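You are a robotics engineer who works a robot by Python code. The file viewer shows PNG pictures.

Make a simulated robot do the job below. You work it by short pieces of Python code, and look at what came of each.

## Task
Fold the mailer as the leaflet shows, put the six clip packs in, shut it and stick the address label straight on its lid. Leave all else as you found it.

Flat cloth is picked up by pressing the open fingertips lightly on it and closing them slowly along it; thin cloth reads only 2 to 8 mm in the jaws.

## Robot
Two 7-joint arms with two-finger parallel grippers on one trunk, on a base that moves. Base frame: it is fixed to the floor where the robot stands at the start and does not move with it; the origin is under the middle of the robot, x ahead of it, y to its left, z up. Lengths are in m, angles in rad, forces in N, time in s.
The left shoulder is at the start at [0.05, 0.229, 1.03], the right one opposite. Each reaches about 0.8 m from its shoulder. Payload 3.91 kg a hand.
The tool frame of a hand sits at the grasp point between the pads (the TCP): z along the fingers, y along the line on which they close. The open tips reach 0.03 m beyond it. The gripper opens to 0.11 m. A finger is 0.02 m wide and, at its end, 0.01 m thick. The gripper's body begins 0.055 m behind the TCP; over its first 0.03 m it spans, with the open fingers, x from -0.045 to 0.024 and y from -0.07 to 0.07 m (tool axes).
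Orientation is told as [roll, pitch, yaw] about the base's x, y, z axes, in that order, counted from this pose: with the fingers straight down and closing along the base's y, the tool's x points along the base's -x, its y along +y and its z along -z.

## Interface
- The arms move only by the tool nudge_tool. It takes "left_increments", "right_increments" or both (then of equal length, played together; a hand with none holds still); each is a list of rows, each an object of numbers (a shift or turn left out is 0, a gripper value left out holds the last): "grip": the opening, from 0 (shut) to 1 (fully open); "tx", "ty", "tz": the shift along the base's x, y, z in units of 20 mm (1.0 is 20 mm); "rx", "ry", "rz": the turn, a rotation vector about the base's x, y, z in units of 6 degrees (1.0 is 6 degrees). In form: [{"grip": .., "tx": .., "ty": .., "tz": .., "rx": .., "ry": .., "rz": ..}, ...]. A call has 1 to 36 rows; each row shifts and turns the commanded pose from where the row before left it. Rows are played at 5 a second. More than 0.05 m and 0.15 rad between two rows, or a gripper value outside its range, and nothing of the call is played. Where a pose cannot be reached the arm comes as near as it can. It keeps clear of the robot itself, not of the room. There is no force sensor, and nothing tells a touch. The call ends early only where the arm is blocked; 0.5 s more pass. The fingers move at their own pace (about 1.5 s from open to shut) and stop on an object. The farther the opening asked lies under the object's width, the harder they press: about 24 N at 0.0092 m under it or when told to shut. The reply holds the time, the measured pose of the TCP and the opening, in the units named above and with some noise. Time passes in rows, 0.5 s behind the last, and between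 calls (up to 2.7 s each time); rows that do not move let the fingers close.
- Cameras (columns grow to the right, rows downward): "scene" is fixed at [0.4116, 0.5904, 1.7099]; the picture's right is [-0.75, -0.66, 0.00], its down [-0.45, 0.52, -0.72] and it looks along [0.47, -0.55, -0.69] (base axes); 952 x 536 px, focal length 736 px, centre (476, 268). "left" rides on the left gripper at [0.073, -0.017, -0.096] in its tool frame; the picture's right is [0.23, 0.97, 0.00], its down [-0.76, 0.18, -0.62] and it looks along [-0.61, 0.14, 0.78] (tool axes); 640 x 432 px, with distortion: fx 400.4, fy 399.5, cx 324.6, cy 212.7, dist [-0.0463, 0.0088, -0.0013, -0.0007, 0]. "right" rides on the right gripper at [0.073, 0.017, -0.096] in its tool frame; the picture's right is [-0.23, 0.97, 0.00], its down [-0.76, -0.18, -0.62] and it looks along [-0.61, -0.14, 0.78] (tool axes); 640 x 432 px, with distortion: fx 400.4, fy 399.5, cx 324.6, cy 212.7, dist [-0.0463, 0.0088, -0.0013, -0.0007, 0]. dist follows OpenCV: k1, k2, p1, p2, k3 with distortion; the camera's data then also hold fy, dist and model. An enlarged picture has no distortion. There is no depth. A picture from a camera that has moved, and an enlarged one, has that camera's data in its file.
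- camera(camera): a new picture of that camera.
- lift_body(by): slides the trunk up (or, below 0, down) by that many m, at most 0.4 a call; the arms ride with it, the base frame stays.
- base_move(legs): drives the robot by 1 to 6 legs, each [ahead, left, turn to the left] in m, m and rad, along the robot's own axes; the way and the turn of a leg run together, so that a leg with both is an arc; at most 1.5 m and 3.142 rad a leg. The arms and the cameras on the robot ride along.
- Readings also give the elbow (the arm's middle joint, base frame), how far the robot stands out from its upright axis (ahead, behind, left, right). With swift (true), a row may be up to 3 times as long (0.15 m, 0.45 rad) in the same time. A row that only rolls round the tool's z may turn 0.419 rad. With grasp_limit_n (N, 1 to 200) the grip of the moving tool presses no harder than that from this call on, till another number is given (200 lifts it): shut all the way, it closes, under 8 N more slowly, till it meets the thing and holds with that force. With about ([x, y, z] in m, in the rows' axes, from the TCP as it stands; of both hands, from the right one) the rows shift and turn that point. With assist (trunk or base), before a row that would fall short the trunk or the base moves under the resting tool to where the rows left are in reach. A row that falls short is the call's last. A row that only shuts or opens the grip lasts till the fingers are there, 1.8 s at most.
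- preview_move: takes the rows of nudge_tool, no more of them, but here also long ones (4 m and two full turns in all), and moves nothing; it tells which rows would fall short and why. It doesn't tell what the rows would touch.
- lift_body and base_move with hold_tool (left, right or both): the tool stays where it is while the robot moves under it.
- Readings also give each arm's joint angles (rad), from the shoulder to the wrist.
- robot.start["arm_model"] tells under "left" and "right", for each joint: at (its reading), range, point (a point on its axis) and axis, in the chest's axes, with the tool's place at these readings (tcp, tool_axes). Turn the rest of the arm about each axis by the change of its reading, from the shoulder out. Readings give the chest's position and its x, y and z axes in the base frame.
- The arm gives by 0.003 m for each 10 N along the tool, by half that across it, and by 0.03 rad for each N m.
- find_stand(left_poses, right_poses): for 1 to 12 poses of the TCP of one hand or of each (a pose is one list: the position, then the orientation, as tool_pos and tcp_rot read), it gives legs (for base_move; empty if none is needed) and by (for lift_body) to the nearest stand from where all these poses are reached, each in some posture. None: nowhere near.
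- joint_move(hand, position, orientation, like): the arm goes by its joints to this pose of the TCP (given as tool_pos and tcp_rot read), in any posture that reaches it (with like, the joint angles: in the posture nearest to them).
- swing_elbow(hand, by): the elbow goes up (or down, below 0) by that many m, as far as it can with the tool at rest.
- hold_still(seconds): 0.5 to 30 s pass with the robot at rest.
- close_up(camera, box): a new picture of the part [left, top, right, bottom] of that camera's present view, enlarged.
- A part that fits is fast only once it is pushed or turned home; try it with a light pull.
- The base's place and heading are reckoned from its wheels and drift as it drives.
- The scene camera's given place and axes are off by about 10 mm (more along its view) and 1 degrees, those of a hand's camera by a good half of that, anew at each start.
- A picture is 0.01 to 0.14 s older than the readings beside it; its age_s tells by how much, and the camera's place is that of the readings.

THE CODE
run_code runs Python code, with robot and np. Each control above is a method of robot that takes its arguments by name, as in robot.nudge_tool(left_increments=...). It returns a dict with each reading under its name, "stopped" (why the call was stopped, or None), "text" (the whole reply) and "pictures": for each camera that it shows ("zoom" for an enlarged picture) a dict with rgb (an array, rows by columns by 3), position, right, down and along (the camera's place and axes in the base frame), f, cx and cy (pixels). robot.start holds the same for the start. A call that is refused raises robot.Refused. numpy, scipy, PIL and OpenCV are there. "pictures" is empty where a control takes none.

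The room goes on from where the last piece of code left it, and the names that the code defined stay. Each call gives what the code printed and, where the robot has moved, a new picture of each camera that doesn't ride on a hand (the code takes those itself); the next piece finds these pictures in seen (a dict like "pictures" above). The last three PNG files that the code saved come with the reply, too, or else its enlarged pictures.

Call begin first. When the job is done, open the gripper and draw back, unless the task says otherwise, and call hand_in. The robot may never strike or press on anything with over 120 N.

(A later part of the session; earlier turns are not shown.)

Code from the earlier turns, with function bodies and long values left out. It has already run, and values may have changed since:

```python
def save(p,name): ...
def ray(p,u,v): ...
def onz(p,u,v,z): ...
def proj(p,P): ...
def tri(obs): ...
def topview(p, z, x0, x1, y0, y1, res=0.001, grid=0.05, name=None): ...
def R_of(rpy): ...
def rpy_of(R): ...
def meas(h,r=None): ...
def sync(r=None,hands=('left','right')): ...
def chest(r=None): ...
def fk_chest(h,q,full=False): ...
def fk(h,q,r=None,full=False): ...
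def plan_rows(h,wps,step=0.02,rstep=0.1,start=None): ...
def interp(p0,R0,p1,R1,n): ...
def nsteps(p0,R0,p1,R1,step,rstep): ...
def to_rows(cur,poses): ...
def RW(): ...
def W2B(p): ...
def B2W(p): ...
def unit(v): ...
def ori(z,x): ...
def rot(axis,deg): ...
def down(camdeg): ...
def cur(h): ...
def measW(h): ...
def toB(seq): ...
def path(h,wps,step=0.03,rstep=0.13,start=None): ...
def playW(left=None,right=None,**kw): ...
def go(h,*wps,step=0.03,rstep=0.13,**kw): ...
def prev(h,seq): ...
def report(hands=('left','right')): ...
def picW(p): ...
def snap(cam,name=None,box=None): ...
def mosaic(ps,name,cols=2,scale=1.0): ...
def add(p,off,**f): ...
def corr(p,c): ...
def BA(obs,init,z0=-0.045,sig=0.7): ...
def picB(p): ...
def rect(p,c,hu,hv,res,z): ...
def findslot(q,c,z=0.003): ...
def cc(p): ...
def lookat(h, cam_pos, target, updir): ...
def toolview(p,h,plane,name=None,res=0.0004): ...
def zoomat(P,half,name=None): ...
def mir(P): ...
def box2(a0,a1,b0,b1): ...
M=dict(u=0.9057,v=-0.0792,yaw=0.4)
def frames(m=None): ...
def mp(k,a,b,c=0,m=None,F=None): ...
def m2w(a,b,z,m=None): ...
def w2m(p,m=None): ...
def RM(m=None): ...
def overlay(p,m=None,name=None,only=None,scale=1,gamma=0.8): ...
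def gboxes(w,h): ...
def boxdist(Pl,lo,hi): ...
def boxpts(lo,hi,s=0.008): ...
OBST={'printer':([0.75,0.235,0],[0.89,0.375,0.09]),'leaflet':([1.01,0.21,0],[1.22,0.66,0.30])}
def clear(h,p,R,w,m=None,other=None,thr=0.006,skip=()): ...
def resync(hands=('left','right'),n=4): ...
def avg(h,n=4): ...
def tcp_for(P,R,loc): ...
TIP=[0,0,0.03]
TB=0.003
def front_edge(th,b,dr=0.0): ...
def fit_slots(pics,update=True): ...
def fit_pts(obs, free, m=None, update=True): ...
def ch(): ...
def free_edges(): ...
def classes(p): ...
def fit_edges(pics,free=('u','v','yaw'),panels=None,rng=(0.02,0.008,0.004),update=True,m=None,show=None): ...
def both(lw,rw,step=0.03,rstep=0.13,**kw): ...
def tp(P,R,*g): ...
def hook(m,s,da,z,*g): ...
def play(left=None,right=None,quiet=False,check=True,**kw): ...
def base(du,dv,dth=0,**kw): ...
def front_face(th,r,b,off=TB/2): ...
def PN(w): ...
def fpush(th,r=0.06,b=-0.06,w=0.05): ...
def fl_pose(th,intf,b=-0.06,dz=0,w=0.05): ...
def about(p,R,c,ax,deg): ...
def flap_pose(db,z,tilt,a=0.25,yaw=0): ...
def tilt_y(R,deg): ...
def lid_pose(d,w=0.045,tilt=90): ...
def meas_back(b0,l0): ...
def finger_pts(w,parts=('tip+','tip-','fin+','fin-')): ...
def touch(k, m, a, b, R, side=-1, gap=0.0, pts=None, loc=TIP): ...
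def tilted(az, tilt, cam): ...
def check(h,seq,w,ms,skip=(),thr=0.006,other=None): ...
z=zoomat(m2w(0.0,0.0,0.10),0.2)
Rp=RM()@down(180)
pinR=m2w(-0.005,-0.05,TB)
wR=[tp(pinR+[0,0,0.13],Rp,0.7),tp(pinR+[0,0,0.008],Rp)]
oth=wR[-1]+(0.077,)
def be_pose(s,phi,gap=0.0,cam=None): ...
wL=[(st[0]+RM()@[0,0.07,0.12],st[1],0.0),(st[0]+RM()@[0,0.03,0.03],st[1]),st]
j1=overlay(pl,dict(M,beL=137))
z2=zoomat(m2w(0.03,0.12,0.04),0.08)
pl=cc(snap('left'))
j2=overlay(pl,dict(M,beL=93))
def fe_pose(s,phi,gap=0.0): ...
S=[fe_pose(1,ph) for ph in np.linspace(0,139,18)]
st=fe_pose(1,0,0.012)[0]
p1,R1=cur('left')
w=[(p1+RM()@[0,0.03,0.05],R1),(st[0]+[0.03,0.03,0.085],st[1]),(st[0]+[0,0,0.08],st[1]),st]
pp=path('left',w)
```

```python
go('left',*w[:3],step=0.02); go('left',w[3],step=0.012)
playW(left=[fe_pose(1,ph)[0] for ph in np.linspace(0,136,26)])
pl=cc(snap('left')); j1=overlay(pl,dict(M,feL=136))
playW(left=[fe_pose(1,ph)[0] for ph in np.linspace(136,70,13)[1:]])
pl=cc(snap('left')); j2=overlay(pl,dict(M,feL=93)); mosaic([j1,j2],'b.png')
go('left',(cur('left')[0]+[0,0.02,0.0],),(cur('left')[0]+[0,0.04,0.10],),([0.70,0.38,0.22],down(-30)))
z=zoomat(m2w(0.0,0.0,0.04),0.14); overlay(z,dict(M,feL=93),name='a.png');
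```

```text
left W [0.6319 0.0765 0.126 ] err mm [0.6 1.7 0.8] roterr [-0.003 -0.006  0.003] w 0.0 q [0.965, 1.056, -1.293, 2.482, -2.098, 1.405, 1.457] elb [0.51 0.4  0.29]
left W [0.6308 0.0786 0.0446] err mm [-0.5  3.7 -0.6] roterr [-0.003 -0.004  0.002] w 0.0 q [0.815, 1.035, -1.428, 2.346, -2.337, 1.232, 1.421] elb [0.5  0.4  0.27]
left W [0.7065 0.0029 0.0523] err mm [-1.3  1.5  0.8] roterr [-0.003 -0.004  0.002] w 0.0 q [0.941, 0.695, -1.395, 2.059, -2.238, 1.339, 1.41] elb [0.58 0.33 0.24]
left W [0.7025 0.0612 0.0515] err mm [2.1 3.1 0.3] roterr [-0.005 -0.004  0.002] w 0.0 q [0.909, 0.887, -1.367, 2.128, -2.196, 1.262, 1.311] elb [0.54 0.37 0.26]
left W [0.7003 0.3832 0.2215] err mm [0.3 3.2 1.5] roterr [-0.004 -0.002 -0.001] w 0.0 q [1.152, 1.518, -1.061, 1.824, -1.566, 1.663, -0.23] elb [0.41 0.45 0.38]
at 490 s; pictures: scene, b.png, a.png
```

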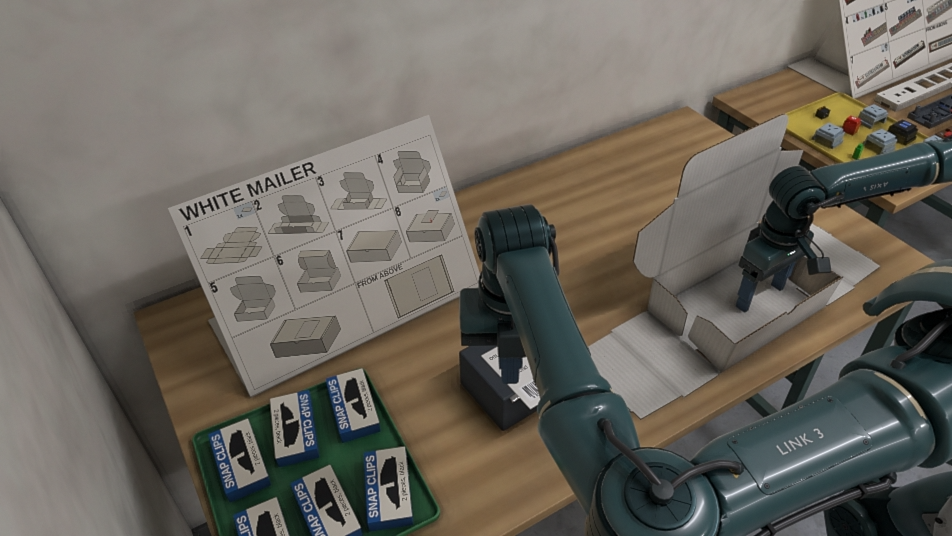

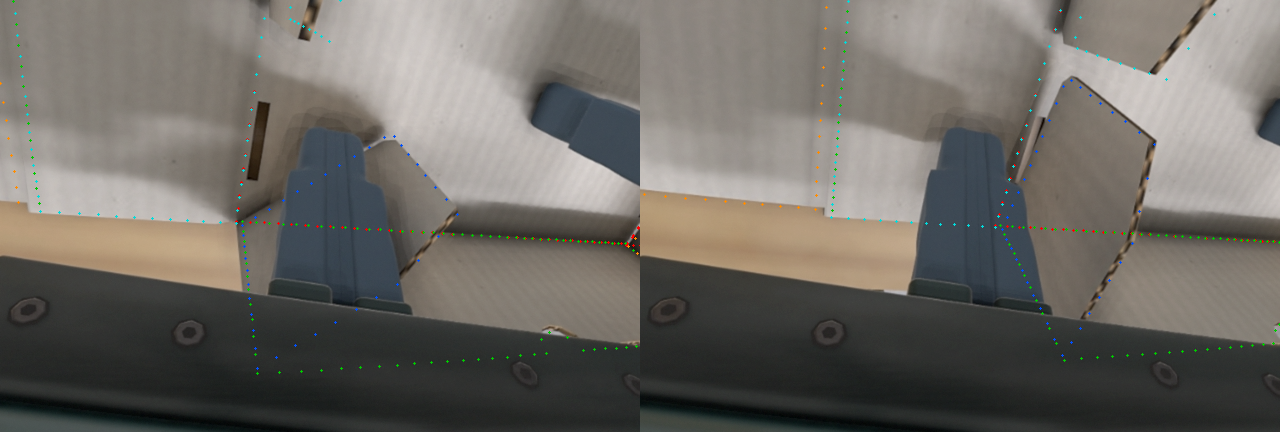

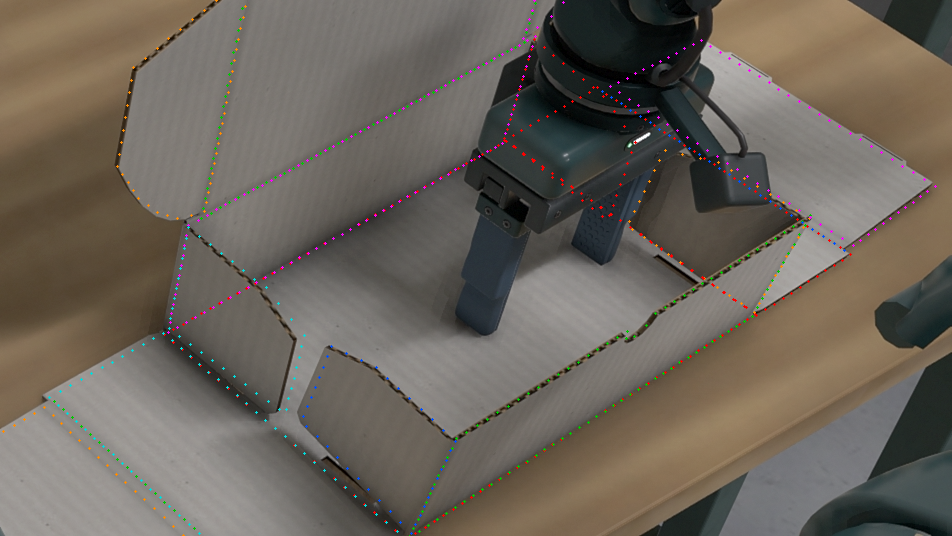

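```python
M.update(feL=93)
fit_edges([z],free=('u','v','yaw'),panels=['inR','outR','outL','base','inL'],rng=(0.006,0.004))
Rg=RM()@rot([0,1,0],-2)@down(90); gp=m2w(-0.0795-0.0008,-0.05,0.024)
wR=[tp(pinR+[0,0,0.11],Rp),tp(m2w(-0.08,-0.05,0.115),Rg,0.35),tp(gp,Rg)]
pp=path('right',wR); check('right',pp[1:],0.04,[M]*len(pp),thr=0.008)
go('right',wR[0],wR[1]); robot.hold_still(seconds=0.7); go('right',wR[2],step=0.015)
pr=cc(snap('right')); overlay(pr,name='a.png',scale=1.5);
```

```text
fit {'u': 0.7535, 'v': -0.0994, 'yaw': 3.4693} n 70 med 0.43 {'base': 22, 'outL': 8, 'outR': 9, 'inL': 3, 'inR': 22}
right W [ 0.676  -0.1535  0.1469] err mm [0.4 0.7 1.9] roterr [-0.003 -0.002  0.   ] w 0.0388 q [1.204, 0.513, -1.377, 2.105, -1.88, 1.737, -0.093] elb [ 0.64 -0.45  0.29]
right W [ 0.6755 -0.1529  0.0531] err mm [ 0.2  1.3 -0.9] roterr [-0.005  0.001  0.003] w 0.0388 q [1.066, 0.518, -1.504, 2.012, -2.08, 1.587, -0.154] elb [ 0.62 -0.45  0.25]
at 497 s; pictures: scene, a.png
```

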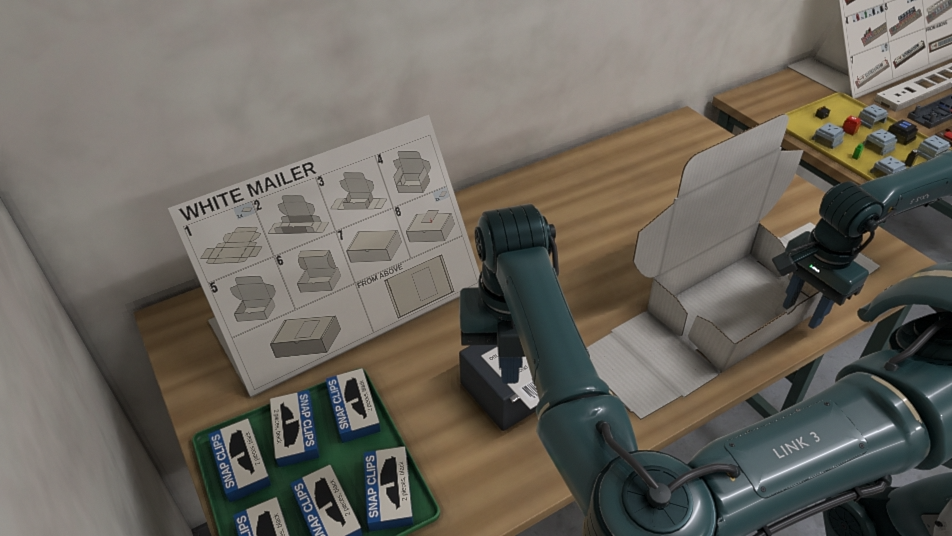

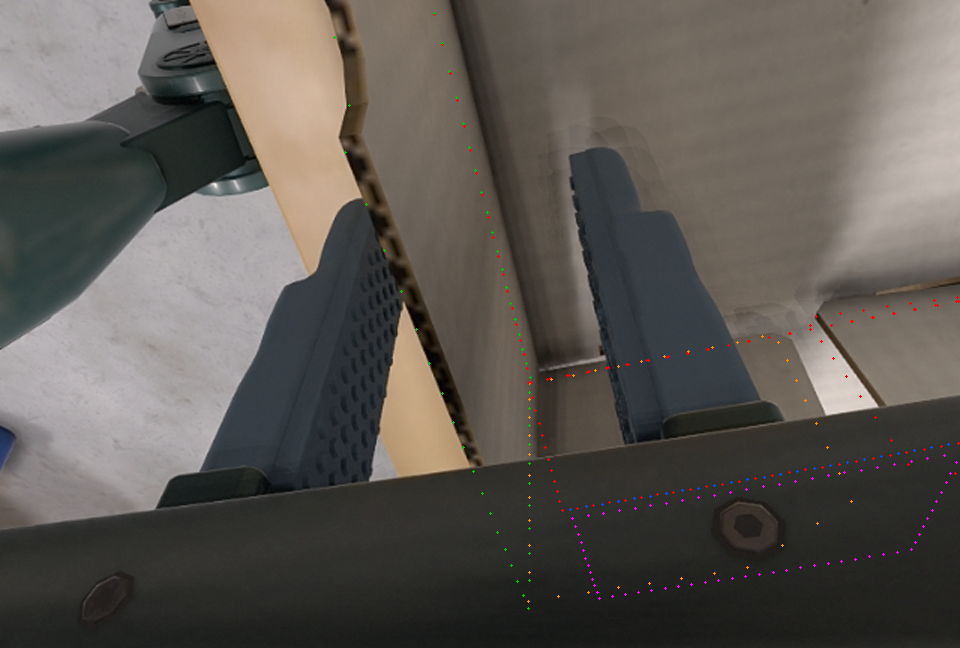

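```python
p0,R0=cur('right')
playW(right=[(p0,R0,0.0)],grasp_limit_n=25); robot.hold_still(seconds=1)
def carry(pose,m0,m1):
    p,R=pose; Q=RM(m1)@RM(m0).T
    return (Q@(p-[m0['u'],m0['v'],0])+[m1['u'],m1['v'],0],Q@R)
Mt=dict(M,u=0.765,v=-0.15,yaw=0.0,front=88)
p1,R1=carry((p0,R0),M,Mt)
go('right',(p0+[0,0,0.001],R0),(p1+[0,0,0.001],R1),(p1,R1),step=0.005,rstep=0.01)
M.update(Mt)
z=zoomat(m2w(0.0,0.0,0.10),0.2); z2=zoomat(m2w(0,0.12,0.04),0.12)
fit_edges([z,z2],free=('u','v','yaw'),panels=['inR','outR','outL','base'],rng=(0.008,0.004))
fit_edges([z,z2],free=('back','lid'),panels=['lid','tuck','flL','flR'],rng=(0.008,0.004))
mosaic([overlay(z),overlay(z2)],'a.png',cols=1)
```

```text
right W [ 0.6755 -0.1528  0.0532] err mm [ 0.2  1.4 -0.8] roterr [-0.003  0.001  0.002] w 0.0028 q [1.066, 0.518, -1.503, 2.012, -2.08, 1.587, -0.152] elb [ 0.62 -0.45  0.25]
right W [ 0.6843 -0.1988  0.0554] err mm [0.6 1.2 1.4] roterr [-0.004 -0.002 -0.   ] w 0.0028 q [1.061, 0.663, -1.48, 2.059, -2.066, 1.555, -0.185] elb [ 0.61 -0.49  0.26]
fit {'u': 0.7646, 'v': -0.1511, 'yaw': 0.05} n 87 med 0.39 {'base': 48, 'outL': 24, 'outR': 3, 'inR': 5}
fit {'back': 87.6688, 'lid': 2.1598} n 54 med 0.54 {'lid': 3, 'tuck': 9, 'flL': 14, 'flR': 12}
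at 501 s; pictures: scene, a.png
```

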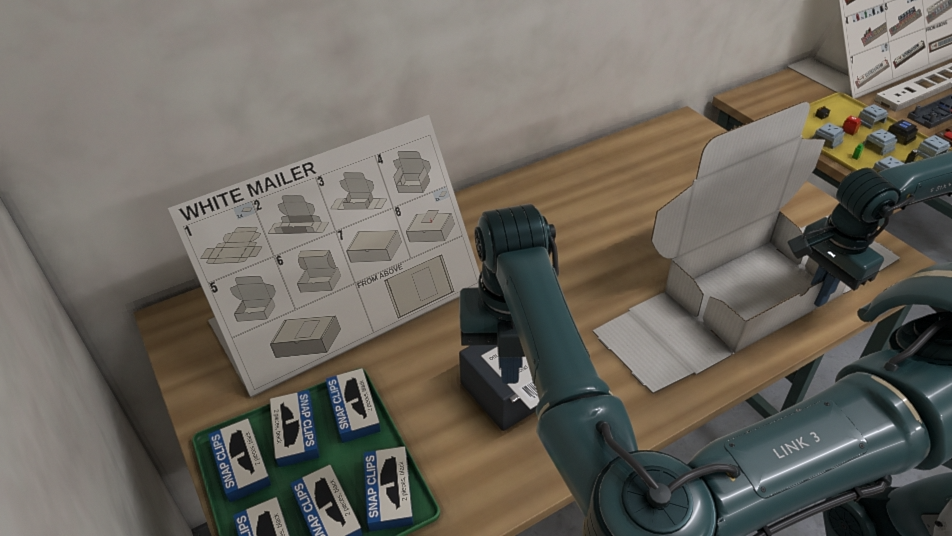

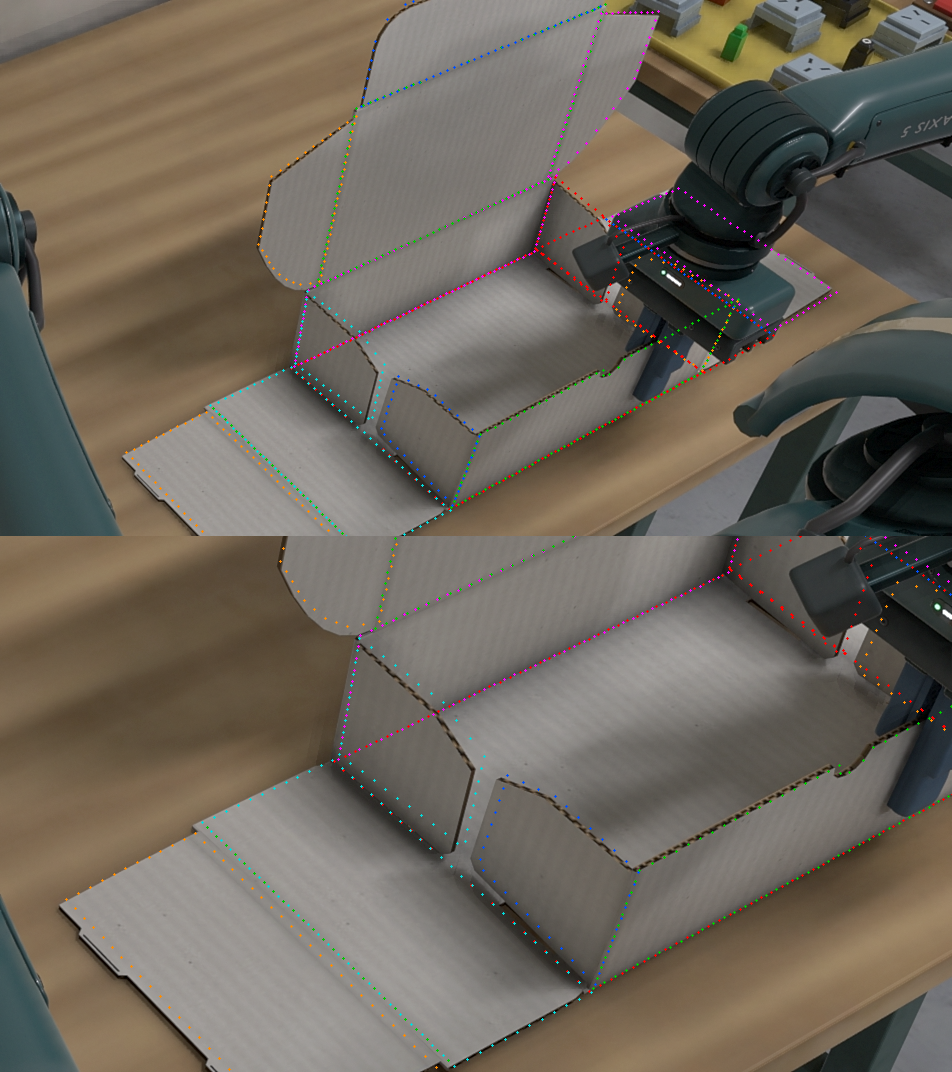

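```python
M.update(back=89.5,lid=0.3,beL=92.5)
Rn=RM()@rot([1,0,0],-15)@rot([0,1,0],-25)@down(200)
def nud(bk,gap): return touch('flL',dict(M,back=bk),0.245,0.145,Rn,side=1,gap=gap)
wL=[([0.66,0.22,0.22],down(250)),nud(89.5,0.05),nud(89.5,0.008)]
pp=path('left',wL); check('left',pp,0.0,[M]*len(pp),thr=0.007,other=cur('right')+(0.003,)); print(prev('left',pp))
go('left',*wL); go('left',nud(86,0.0),step=0.003); go('left',nud(89.5,0.05))
z=zoomat(m2w(0.05,0.0,0.15),0.18)
m=fit_edges([z],free=('back',),panels=['lid','tuck','flL','flR'],m=dict(M,back=86),rng=(0.012,0.006,0.004)); overlay(z,name='a.png');
```

```text
every row is in reach
left W [0.8097 0.0015 0.193 ] err mm [-1.1  0.6 -0.3] roterr [0.    0.002 0.002] w 0.0 q [1.222, 0.66, -1.229, 1.984, -2.112, 1.414, -1.494] elb [0.62 0.32 0.3 ]
left W [0.8296 0.0032 0.1949] err mm [0.3 2.2 1.2] roterr [0.    0.002 0.002] w 0.0 q [1.236, 0.637, -1.225, 1.909, -2.098, 1.396, -1.543] elb [0.63 0.31 0.3 ]
left W [0.7679 0.0018 0.1946] err mm [-0.8  0.9  1.1] roterr [0.002 0.004 0.004] w 0.0 q [1.206, 0.7, -1.234, 2.143, -2.133, 1.464, -1.386] elb [0.61 0.33 0.3 ]
fit {'back': 86.0612} n 60 med 0.71 {'lid': 2, 'tuck': 16, 'flL': 13, 'flR': 15}
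at 509 s; pictures: scene, a.png
```

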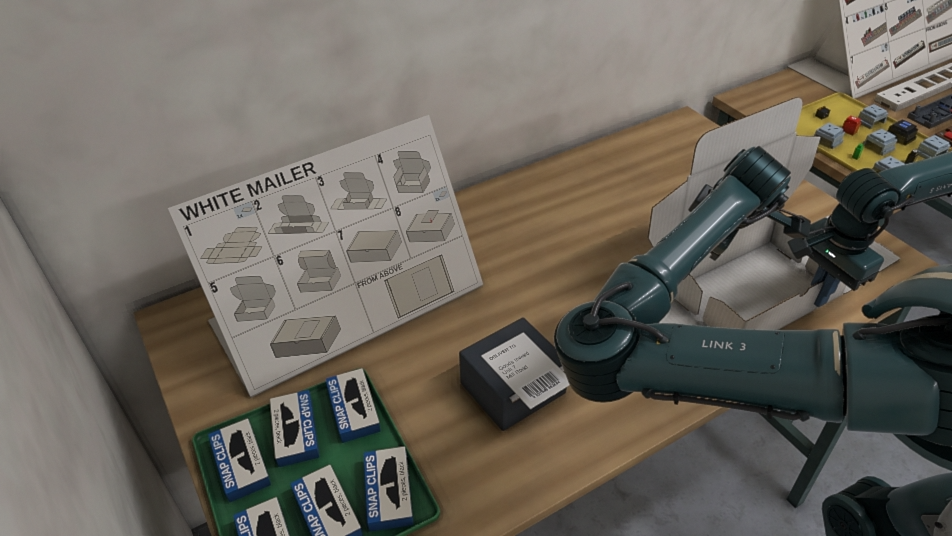

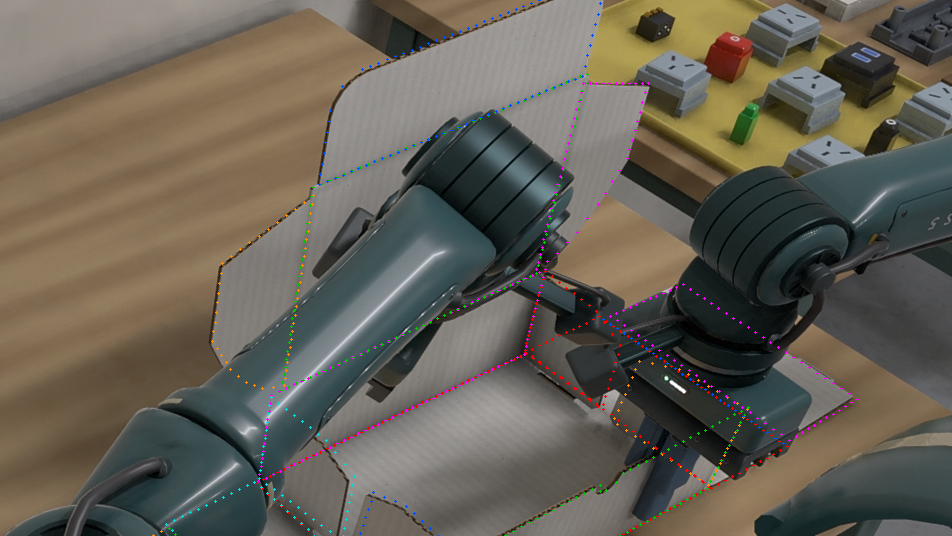

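```python
def side_m(s,th,psi):
    S='L' if s>0 else 'R'; m=dict(M); m['out'+S]=th; m['st'+S]=psi/2; m['in'+S]=psi/2; return m
def side_pose(s,th,psi,tilt,r=0.052,w=0.0,gap=0.0,ogap=None,a=0.0):
    S='L' if s>0 else 'R'; m=side_m(s,th,psi); R=tilted(s*90,tilt,s); up='-' if s>0 else '+'; lo='+' if s>0 else '-'
    def pose(w): return touch('in'+S,m,a,s*(0.2075+r),R,gap=gap,pts=finger_pts(w,('tip'+up,'fin'+up)),loc=[0,-s*w/2,0.03])
    if ogap is not None:
        p,_=pose(0.0); Rk,t=frames(m)['out'+S]
        L=(finger_pts(0,('tip'+lo,'fin'+lo))@R.T+p-t)@Rk; d=(-L[:,2]).min()-TB/2
        rate=-(Rk[:,2]@(R[:,1]*s)); w=float(np.clip((ogap-d)/rate,0.0,0.11))
    p,_=pose(w); return (p,R,w/0.11),m,w
def roll_seq(s,psis,a=0.0):
    out=[]
    for psi in psis:
        tilt=np.interp(psi,[0,45,90,130,160,180],[58,50,36,18,6,0])
        og=np.interp(psi,[0,60,95,180],[0.015,0.008,0.0,0.0]); r=np.interp(psi,[0,120,180],[0.052,0.052,0.056])
        out.append(side_pose(s,90,psi,tilt,r=r,ogap=og,a=a))
    return out
s=1; oth=cur('right')+(0.003,)
A=[side_pose(s,th,0,58) for th in np.linspace(14,90,16)]
Bq=roll_seq(s,np.linspace(0,180,25))
for q,m,w in A+Bq:
    c=clear('left',q[0],q[1],w,m,other=oth,thr=0.005); print(int(m['outL']),int(m['inL']*2),np.round(w2m(q[0]),3),round(w,4),c)
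ins=side_pose(s,14,0,58)[0]
wL=[([0.74,0.18,0.16],ins[1],0.0),(ins[0]+[0,0.05,0.03],ins[1]),(ins[0]+[0,0.045,0.0],ins[1])]
pp=path('left',wL); check('left',pp,0.0,[M]*len(pp),thr=0.007,other=oth); print(prev('left',pp+[q[0] for q in A+Bq]))
```

```text
14 0 [0.    0.285 0.032] 0.0 {'tip-/inL': -0.6, 'fin-/inL': 2.4, 'body/printer': -13.0, 'flange/printer': -10.7, 'wrist/printer': 4.5}
19 0 [-0.     0.283  0.045] 0.0 {'tip-/inL': -0.1, 'fin-/inL': 3.8, 'body/printer': -10.6, 'flange/printer': -2.0}
24 0 [0.    0.279 0.059] 0.0 {'tip-/inL': -0.3, 'body/printer': -6.7, 'flange/printer': 8.7}
29 0 [0.    0.274 0.072] 0.0 {'tip-/inL': -0.1, 'body/printer': -0.0}
34 0 [0.    0.268 0.083] 0.0 {'tip-/inL': 0.1}
39 0 [-0.     0.262  0.093] 0.0 {'tip-/inL': 0.3}
44 0 [-0.     0.255  0.103] 0.0 {'tip-/inL': 0.4}
49 0 [0.    0.246 0.112] 0.0 {'tip-/inL': 0.2}
54 0 [0.    0.237 0.12 ] 0.0 {'tip-/inL': 0.0}
59 0 [-0.     0.228  0.128] 0.0 {'tip-/inL': 0.1}
64 0 [-0.     0.217  0.134] 0.0 {'tip-/inL': 0.6}
69 0 [-0.     0.206  0.14 ] 0.0 {'tip-/inL': 0.8}
74 0 [-0.     0.195  0.144] 0.0 {'tip-/inL': 0.4}
79 0 [-0.     0.183  0.148] 0.0 {'tip-/inL': 0.1}
84 0 [0.   0.17 0.15] 0.0 {'tip-/inL': 0.0}
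90 0 [-0.     0.158  0.151] 0.0 {'tip-/inL': 0.1}
90 0 [-0.     0.163  0.144] 0.0183 {'tip-/inL': 0.1}
90 7 [-0.     0.158  0.139] 0.031 {'tip-/inL': 0.3}
90 15 [-0.     0.153  0.134] 0.0429 {'tip-/inL': 0.4}
90 22 [0.    0.148 0.129] 0.0537 {'tip-/inL': 0.4}
90 30 [0.    0.143 0.123] 0.0632 {'tip-/inL': 0.2}
90 37 [0.    0.139 0.116] 0.0714 {'tip-/inL': 0.0}
90 45 [-0.     0.135  0.111] 0.077 {'tip-/inL': -0.0}
90 52 [-0.     0.131  0.106] 0.0797 {'tip-/inL': 0.0}
90 60 [0.    0.128 0.102] 0.0813 {'tip-/inL': 0.0}
90 67 [-0.     0.124  0.098] 0.0806 {'tip-/inL': -0.0}
90 75 [-0.     0.121  0.094] 0.0791 {'tip+/outL': 4.6, 'tip-/inL': -0.0}
90 82 [0.    0.118 0.09 ] 0.0767 {'tip+/outL': 3.0, 'tip-/inL': 0.0}
90 90 [0.    0.116 0.086] 0.0734 {'tip+/outL': 1.6, 'tip-/inL': 0.0}
90 97 [-0.     0.114  0.083] 0.0692 {'tip+/outL': 0.4, 'tip-/inL': -0.0}
90 105 [-0.     0.113  0.079] 0.0658 {'tip+/outL': 0.2, 'tip-/inL': 0.0}
90 112 [-0.     0.112  0.075] 0.0619 {'tip+/outL': 0.6, 'tip-/inL': -0.0}
90 120 [-0.     0.112  0.072] 0.0575 {'tip+/outL': 0.0, 'tip-/inL': -0.0}
90 127 [0.    0.112 0.069] 0.053 {'tip+/outL': 0.5, 'tip-/inL': 0.1}
90 135 [-0.     0.112  0.065] 0.0481 {'tip+/outL': 0.0, 'tip-/inL': 0.3}
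90 142 [-0.     0.113  0.062] 0.0427 {'tip+/outL': 0.3, 'tip-/inL': 0.5}
90 150 [0.    0.114 0.059] 0.0368 {'tip+/outL': 0.1, 'tip-/inL': 0.6}
90 157 [-0.     0.115  0.056] 0.0305 {'tip+/outL': 0.1, 'fin+/outL': 3.7, 'tip-/inL': 0.6}
90 165 [-0.     0.117  0.054] 0.0239 {'tip+/outL': 0.2, 'fin+/outL': 2.4, 'fin+/stL': 4.2, 'tip-/inL': 0.3}
90 172 [-0.     0.12   0.052] 0.0169 {'tip+/outL': 0.0, 'fin+/outL': 1.2, 'fin+/stL': 2.2, 'tip-/inL': 0.1, 'fin-/inL': 2.9}
90 180 [-0.     0.122  0.051] 0.0097 {'tip-/feL': 0.3, 'fin-/feL': 0.3, 'tip-/beL': 1.0, 'fin-/beL': 1.0, 'tip+/outL': 0.0, 'fin+/outL': 0.0, 'fin+/stL': -0.0, 'fin-/stL': 0.0, 'tip-/inL': -0.0, 'fin-/inL': 0.0}
[0.758 0.183 0.086] {'body/printer': -11.9}
[0.764 0.184 0.062] {'fin+/printer': 10.1, 'car+/printer': 0.7, 'body/printer': -27.7, 'side/printer': -3.2, 'flange/printer': 9.6}
[0.764 0.182 0.047] {'car+/printer': -5.7, 'car-/printer': 4.9, 'body/printer': -38.2, 'side/printer': -11.0, 'flange/printer': -5.4}
[0.764 0.179 0.032] {'car+/printer': -3.2, 'car-/printer': 5.8, 'body/printer': -39.9, 'side/printer': -18.9, 'flange/printer': -20.4, 'wrist/printer': 4.5, 'cam/printer': 11.0, 'brk/printer': 11.3}
left hand would fall short: row 6, 7 (row 6: joint 7 at its end (1 is at the shoulder); short by 0.029 m and 0.0 rad; another posture of the arm reaches the last pose; with assist the robot looks for a place from which the rows are in reach)
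at 509 s; pictures: scene
```

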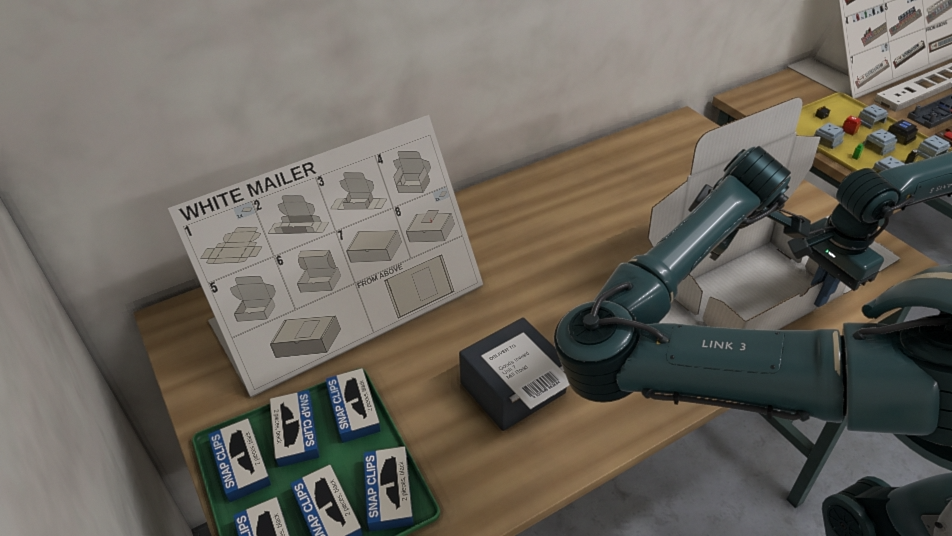

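```python
def side_pose(s,th,psi,tilt,r=0.052,w=0.0,gap=0.0,ogap=None,a=0.0,yaw=0):
    S='L' if s>0 else 'R'; m=side_m(s,th,psi); R=tilted(s*(90+yaw),tilt,s); up='-' if s>0 else '+'; lo='+' if s>0 else '-'
    def pose(w): return touch('in'+S,m,a,s*(0.2075+r),R,gap=gap,pts=finger_pts(w,('tip'+up,'fin'+up)),loc=[0,-s*w/2,0.03])
    if ogap is not None:
        p,_=pose(0.0); Rk,t=frames(m)['out'+S]
        L=(finger_pts(0,('tip'+lo,'fin'+lo))@R.T+p-t)@Rk; d=(-L[:,2]).min()-TB/2
        rate=-(Rk[:,2]@(R[:,1]*s)); w=float(np.clip((ogap-d)/rate,0.0,0.11))
    p,_=pose(w); return (p,R,w/0.11),m,w
Mold=dict(M); Mt=dict(M,v=-0.18); pR=carry(cur('right'),M,Mt); M.update(Mt); oth=pR+(0.003,)
def rise_seq(s,ths): return [side_pose(s,th,0,np.interp(th,[25,90],[50,58]),yaw=np.interp(th,[25,60,90],[15,10,0])) for th in ths]
A=rise_seq(1,np.linspace(24,90,15)); Bq=roll_seq(1,np.linspace(0,180,25))
check('left',[q[0] for q in A],0,[q[1] for q in A],skip=['inL'],other=oth)
ins=A[0][0]
wL=[([0.74,0.12,0.18],ins[1],0.0),(ins[0]+[0,0.035,0.04],ins[1]),(ins[0]+[0,0.035,-0.005],ins[1]),(ins[0]+[0,0,-0.005],ins[1])]
pp=path('left',wL); check('left',pp,0.0,[M]*len(pp),thr=0.007,other=oth); print(prev('left',pp+[q[0] for q in A+Bq]))
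print(ins[0],w2m(ins[0]+ins[1]@TIP))
M.update(Mold)
```

```text
[0.758 0.133 0.075] {'body/printer': 7.4}
[0.758 0.133 0.052] {'body/printer': -5.7}
[0.758 0.116 0.052] {'body/printer': 5.6}
every row is in reach
[0.7584 0.0982 0.0571] [0.     0.256  0.0379]
at 509 s; pictures: scene
```

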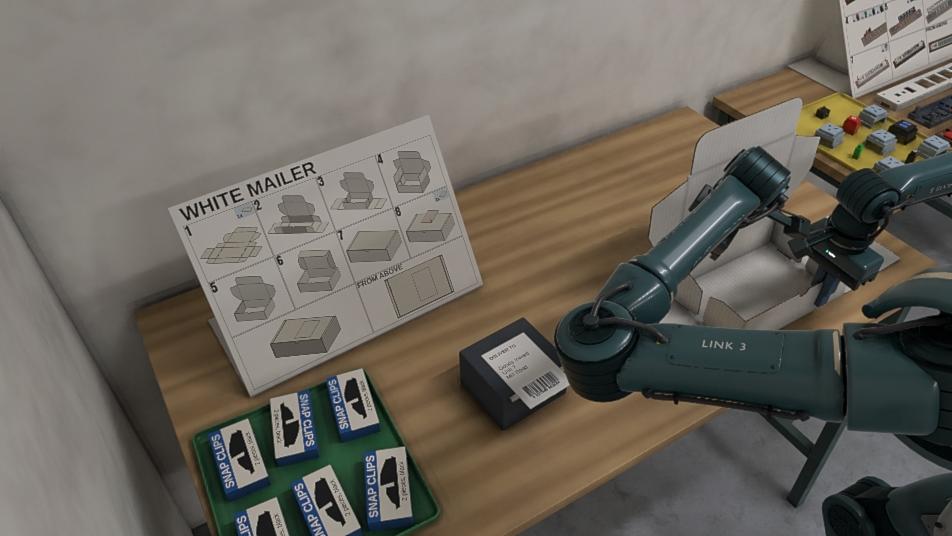

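```python
Mt=dict(M,v=-0.205); pR=carry(cur('right'),M,Mt)
go('left',([0.72,0.14,0.20],))
go('right',(cur('right')[0]+[0,0,0.001],),(pR[0]+[0,0,0.001],pR[1]),pR,step=0.005); M.update(Mt); oth=pR+(0.003,)
A=rise_seq(1,np.linspace(24,90,15)); ins=A[0][0]
wL=[([0.74,0.14,0.18],ins[1],0.0),(ins[0]+[0,0.03,0.04],ins[1]),(ins[0]+[0,0.03,-0.003],ins[1]),(ins[0]+[0,0,-0.003],ins[1])]
pp=path('left',wL); check('left',pp,0.0,[M]*len(pp),thr=0.007,other=oth)
c=m2w(0,-0.1255,0); ax=RM()@[1,0,0]
playW(right=[about(*pR,c,ax,d) for d in np.linspace(0,11,12)[1:]])
go('left',wL[0],wL[1])
pl=cc(snap('left')); z=zoomat(m2w(0.0,0.1,0.08),0.16); mosaic([overlay(z,dict(M,outL=24)),overlay(pl,dict(M,outL=24))],'a.png',cols=1)
```

```text
left W [0.7207 0.1427 0.2015] err mm [0.7 2.7 1.5] roterr [-0.002  0.002  0.001] w 0.0 q [1.1, 1.279, -1.11, 2.363, -1.922, 1.239, -1.656] elb [0.47 0.44 0.34]
right W [ 0.6854 -0.2531  0.0556] err mm [1.8 0.8 1.6] roterr [-0.004 -0.002  0.002] w 0.0028 q [1.054, 0.845, -1.463, 2.119, -2.044, 1.501, -0.297] elb [ 0.57 -0.53  0.27]
right W [ 0.6868 -0.2663  0.0695] err mm [ 3.1 -0.7  1.9] roterr [-0.002 -0.001 -0.001] w 0.0028 q [1.014, 1.004, -1.382, 2.154, -1.927, 1.306, -0.431] elb [ 0.54 -0.57  0.29]
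left W [0.7594 0.1037 0.0983] err mm [1.  0.5 1.2] roterr [-0.002  0.004  0.002] w 0.0 q [0.822, 1.145, -1.183, 1.869, -1.223, 0.733, -2.567] elb [0.49 0.42 0.29]
at 519 s; pictures: scene, a.png
```

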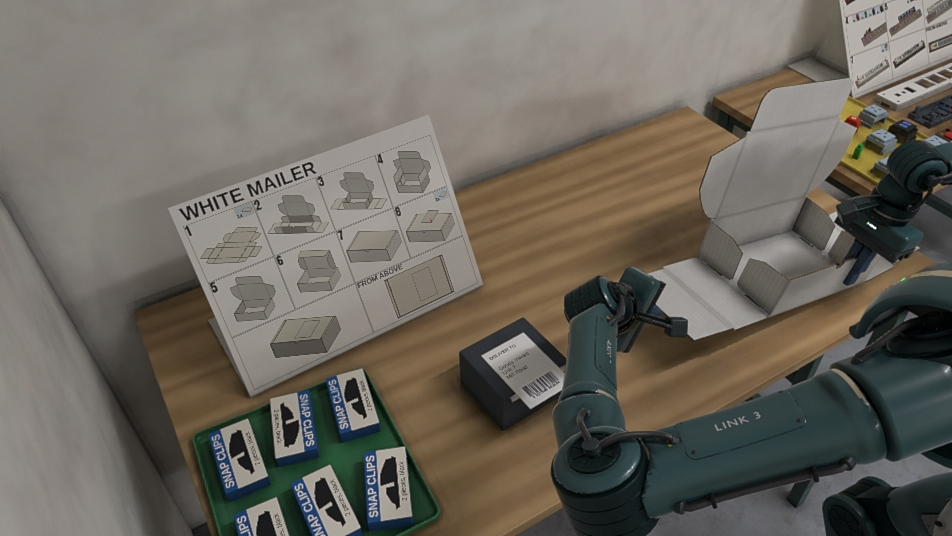

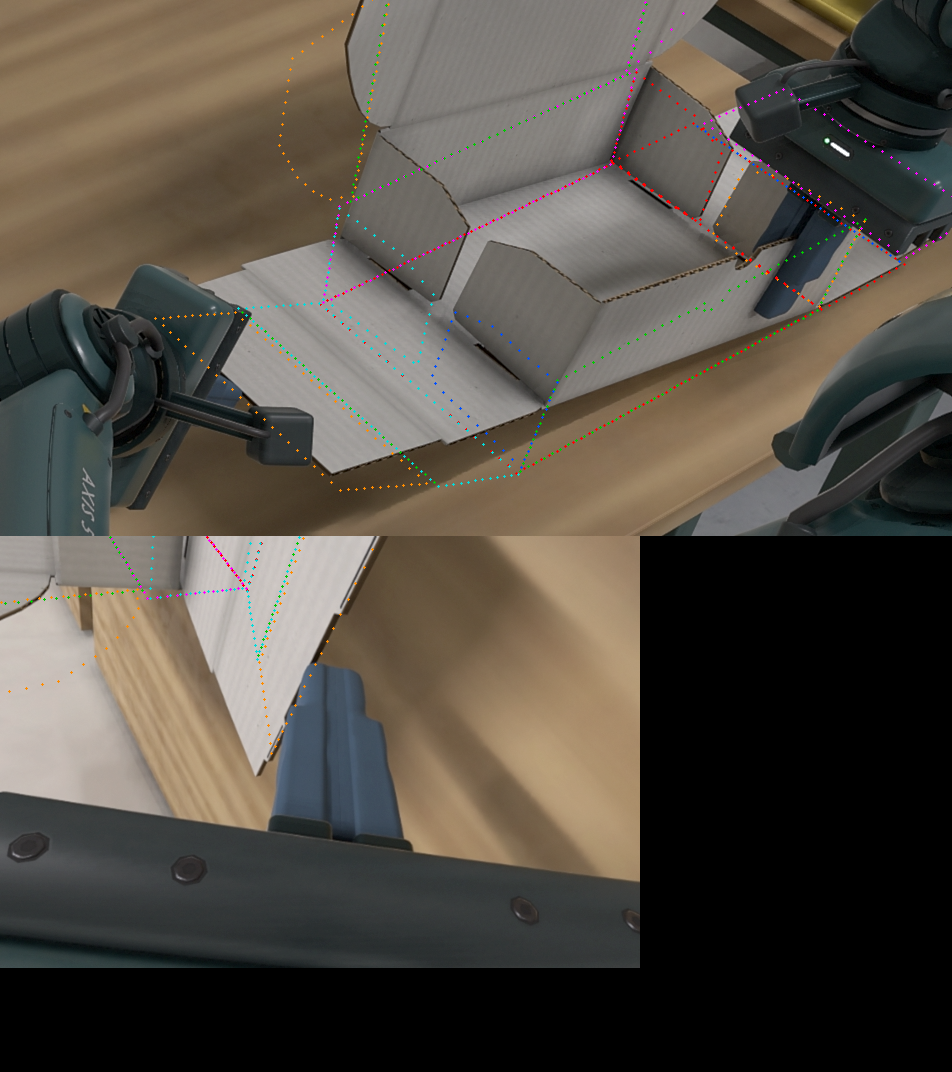

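```python
go('left',(ins[0]+[0,0.035,0.035],ins[1]),(ins[0]+[0,0.033,-0.003],ins[1]),wL[3],step=0.01)
playW(right=[about(*pR,c,ax,d) for d in np.linspace(11,0,12)[1:]])
pl=cc(snap('left')); j1=overlay(pl,side_m(1,22,0))
playW(left=[q[0] for q in rise_seq(1,np.linspace(24,75,14))])
pl=cc(snap('left')); pr=cc(snap('right')); z=zoomat(m2w(0.0,0.1,0.08),0.14); mm=side_m(1,72,10)
overlay(z,mm,name='a.png'); mosaic([j1,overlay(pl,mm),overlay(pr,mm)],'b.png')
```

```text
left W [0.7582 0.0766 0.0562] err mm [-0.2  3.4  2.1] roterr [0.    0.002 0.001] w 0.0 q [0.77, 1.042, -1.229, 1.813, -1.319, 0.653, -2.552] elb [0.5  0.4  0.26]
right W [ 0.6852 -0.2533  0.055 ] err mm [1.5 0.6 1. ] roterr [ 0.005 -0.001 -0.001] w 0.0028 q [1.042, 0.848, -1.454, 2.112, -2.046, 1.492, -0.302] elb [ 0.57 -0.53  0.27]
left W [ 0.7632 -0.0085  0.147 ] err mm [0.9 2.  1.9] roterr [ 0.005  0.001 -0.002] w 0.0 q [0.953, 0.892, -1.204, 1.871, -1.278, 0.792, -2.445] elb [0.55 0.37 0.27]
at 527 s; pictures: scene, a.png, b.png
```

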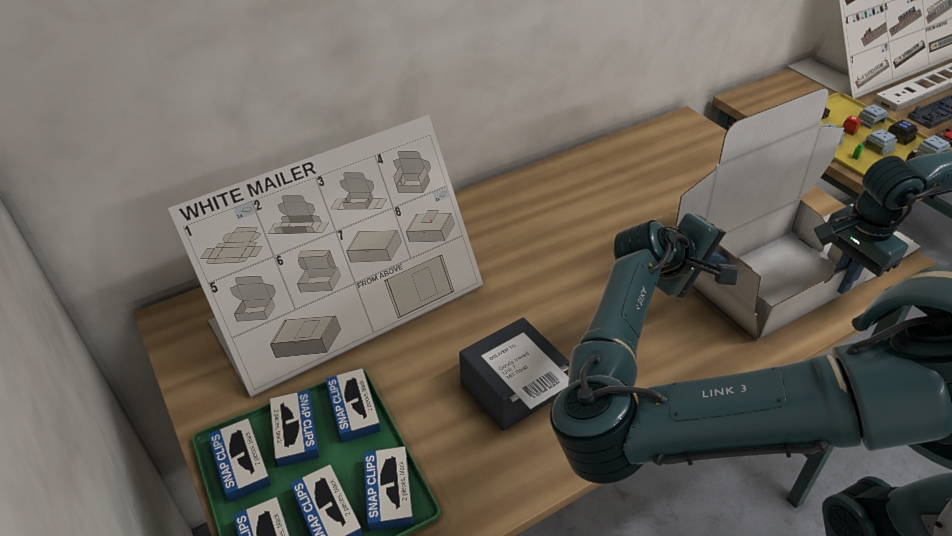

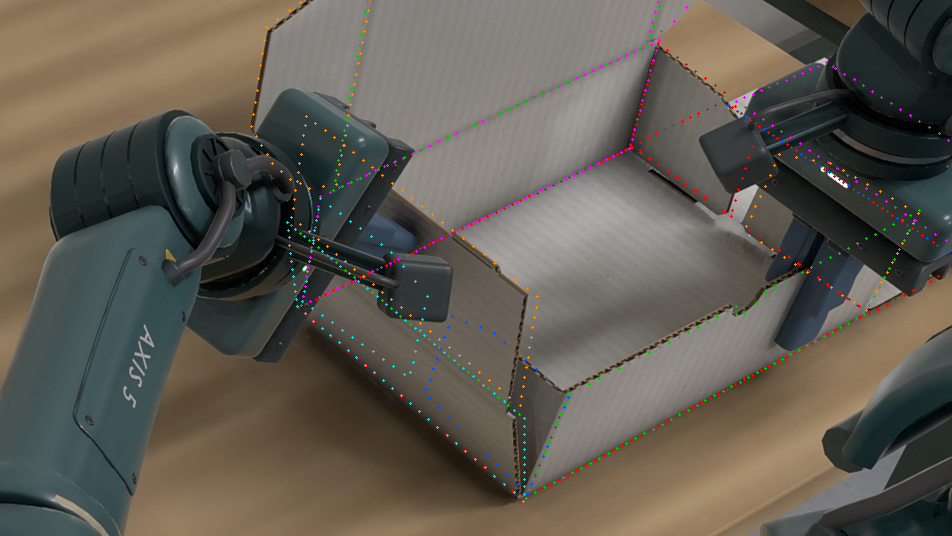

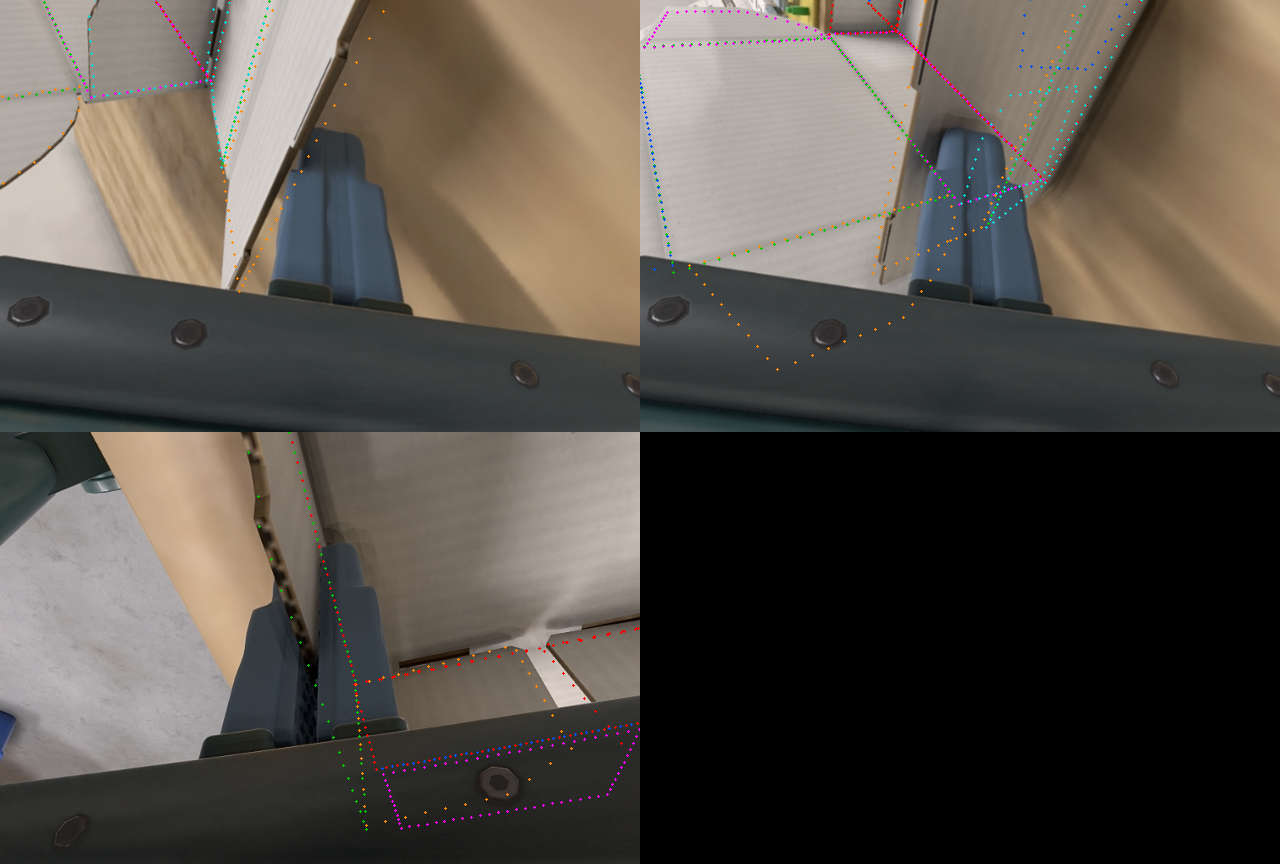

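```python
q0=roll_seq(1,[0])[0]
seq=[q[0] for q in rise_seq(1,np.linspace(75,90,5)[1:])]+[side_pose(1,90,0,58,w=ww)[0] for ww in np.linspace(0,q0[2],4)[1:]]+[q[0] for q in roll_seq(1,np.linspace(0,45,13)[1:])]
playW(left=seq)
z=zoomat(m2w(0.0,0.1,0.08),0.12); i1=overlay(z,side_m(1,90,45)); j1=overlay(cc(snap('left')),side_m(1,90,45))
playW(left=[q[0] for q in roll_seq(1,np.linspace(45,85,11)[1:])])
z=zoomat(m2w(0.0,0.1,0.08),0.12); i2=overlay(z,side_m(1,90,85)); j2=overlay(cc(snap('left')),side_m(1,90,85))
mosaic([i1,i2],'a.png',cols=1); mosaic([j1,j2],'b.png')
```

```text
left W [ 0.7652 -0.0691  0.1136] err mm [0.7 0.9 3. ] roterr [-0.001 -0.002 -0.001] w 0.0769 q [1.009, 0.682, -1.311, 1.763, -1.442, 0.833, -2.351] elb [0.59 0.32 0.25]
left W [ 0.7641 -0.0862  0.0895] err mm [-0.4  1.2  1. ] roterr [-0.002  0.002 -0.004] w 0.0761 q [1.121, 0.569, -1.442, 1.721, -1.628, 0.929, -2.129] elb [0.62 0.3  0.27]
at 534 s; pictures: scene, a.png, b.png
```

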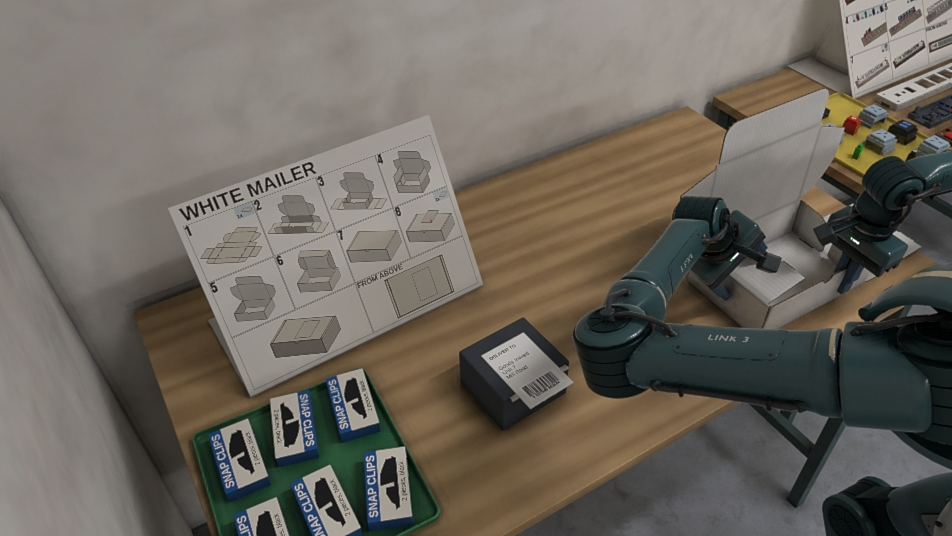

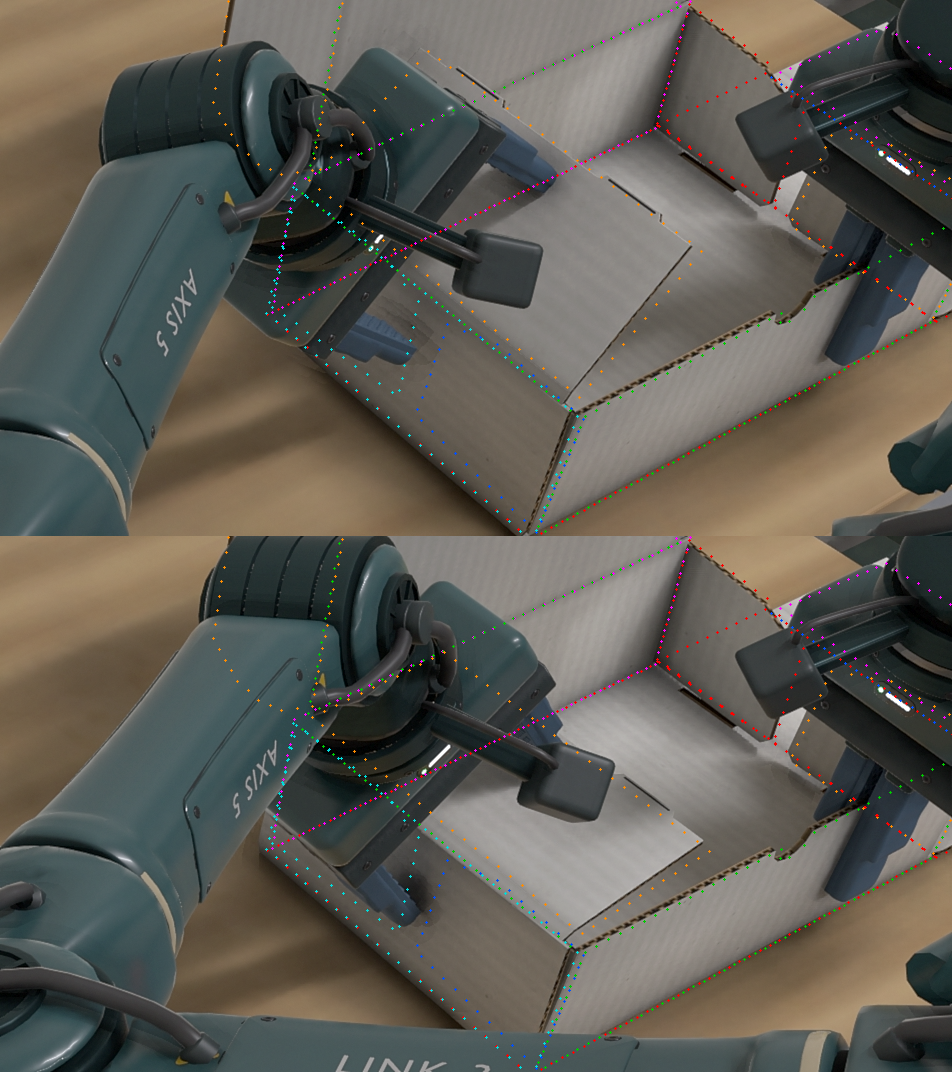

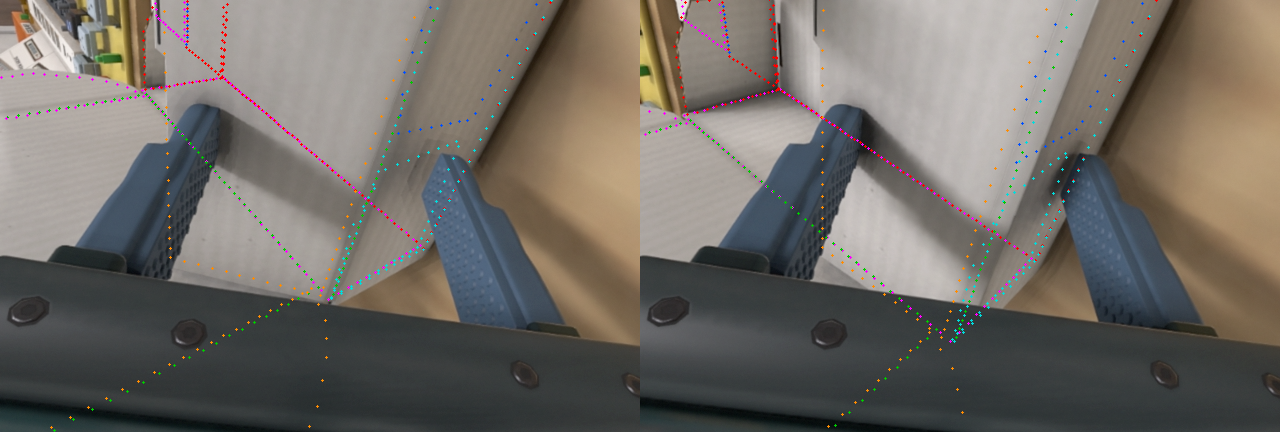

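```python
M.update(v=-0.2028,u=0.7655)
playW(left=[q[0] for q in roll_seq(1,np.linspace(85,120,10)[1:])])
z=zoomat(m2w(0.0,0.1,0.05),0.10); i1=overlay(z,side_m(1,90,120)); j1=overlay(cc(snap('left')),side_m(1,90,120))
playW(left=[q[0] for q in roll_seq(1,np.linspace(120,152,10)[1:])])
z=zoomat(m2w(0.0,0.1,0.05),0.10); i2=overlay(z,side_m(1,90,152)); j2=overlay(cc(snap('left')),side_m(1,90,152))
mosaic([i1,i2],'a.png',cols=1); mosaic([j1,j2],'b.png'); report()
```

```text
left W [ 0.7643 -0.0895  0.0751] err mm [-1.1  1.4  2.9] roterr [-0.001  0.001 -0.003] w 0.0562 q [1.222, 0.442, -1.543, 1.665, -1.751, 1.114, -1.957] elb [0.65 0.26 0.28]
left W [ 0.7661 -0.0863  0.0613] err mm [0.7 2.1 3.2] roterr [-0.     0.004  0.   ] w 0.0355 q [1.285, 0.318, -1.627, 1.58, -1.796, 1.278, -1.869] elb [0.66 0.22 0.29]
left W [ 0.7661 -0.0863  0.0613] err mm [0.7 2.1 3.2] roterr [-0.     0.004  0.   ] w 0.0355 q [1.285, 0.318, -1.627, 1.58, -1.796, 1.278, -1.869] elb [0.66 0.22 0.29]
right W [ 0.6853 -0.2533  0.0571] err mm [1.6 0.6 3.1] roterr [-0.009 -0.004 -0.003] w 0.0028 q [1.045, 0.84, -1.459, 2.114, -2.054, 1.508, -0.29] elb [ 0.57 -0.53  0.27]
at 538 s; pictures: scene, a.png, b.png
```

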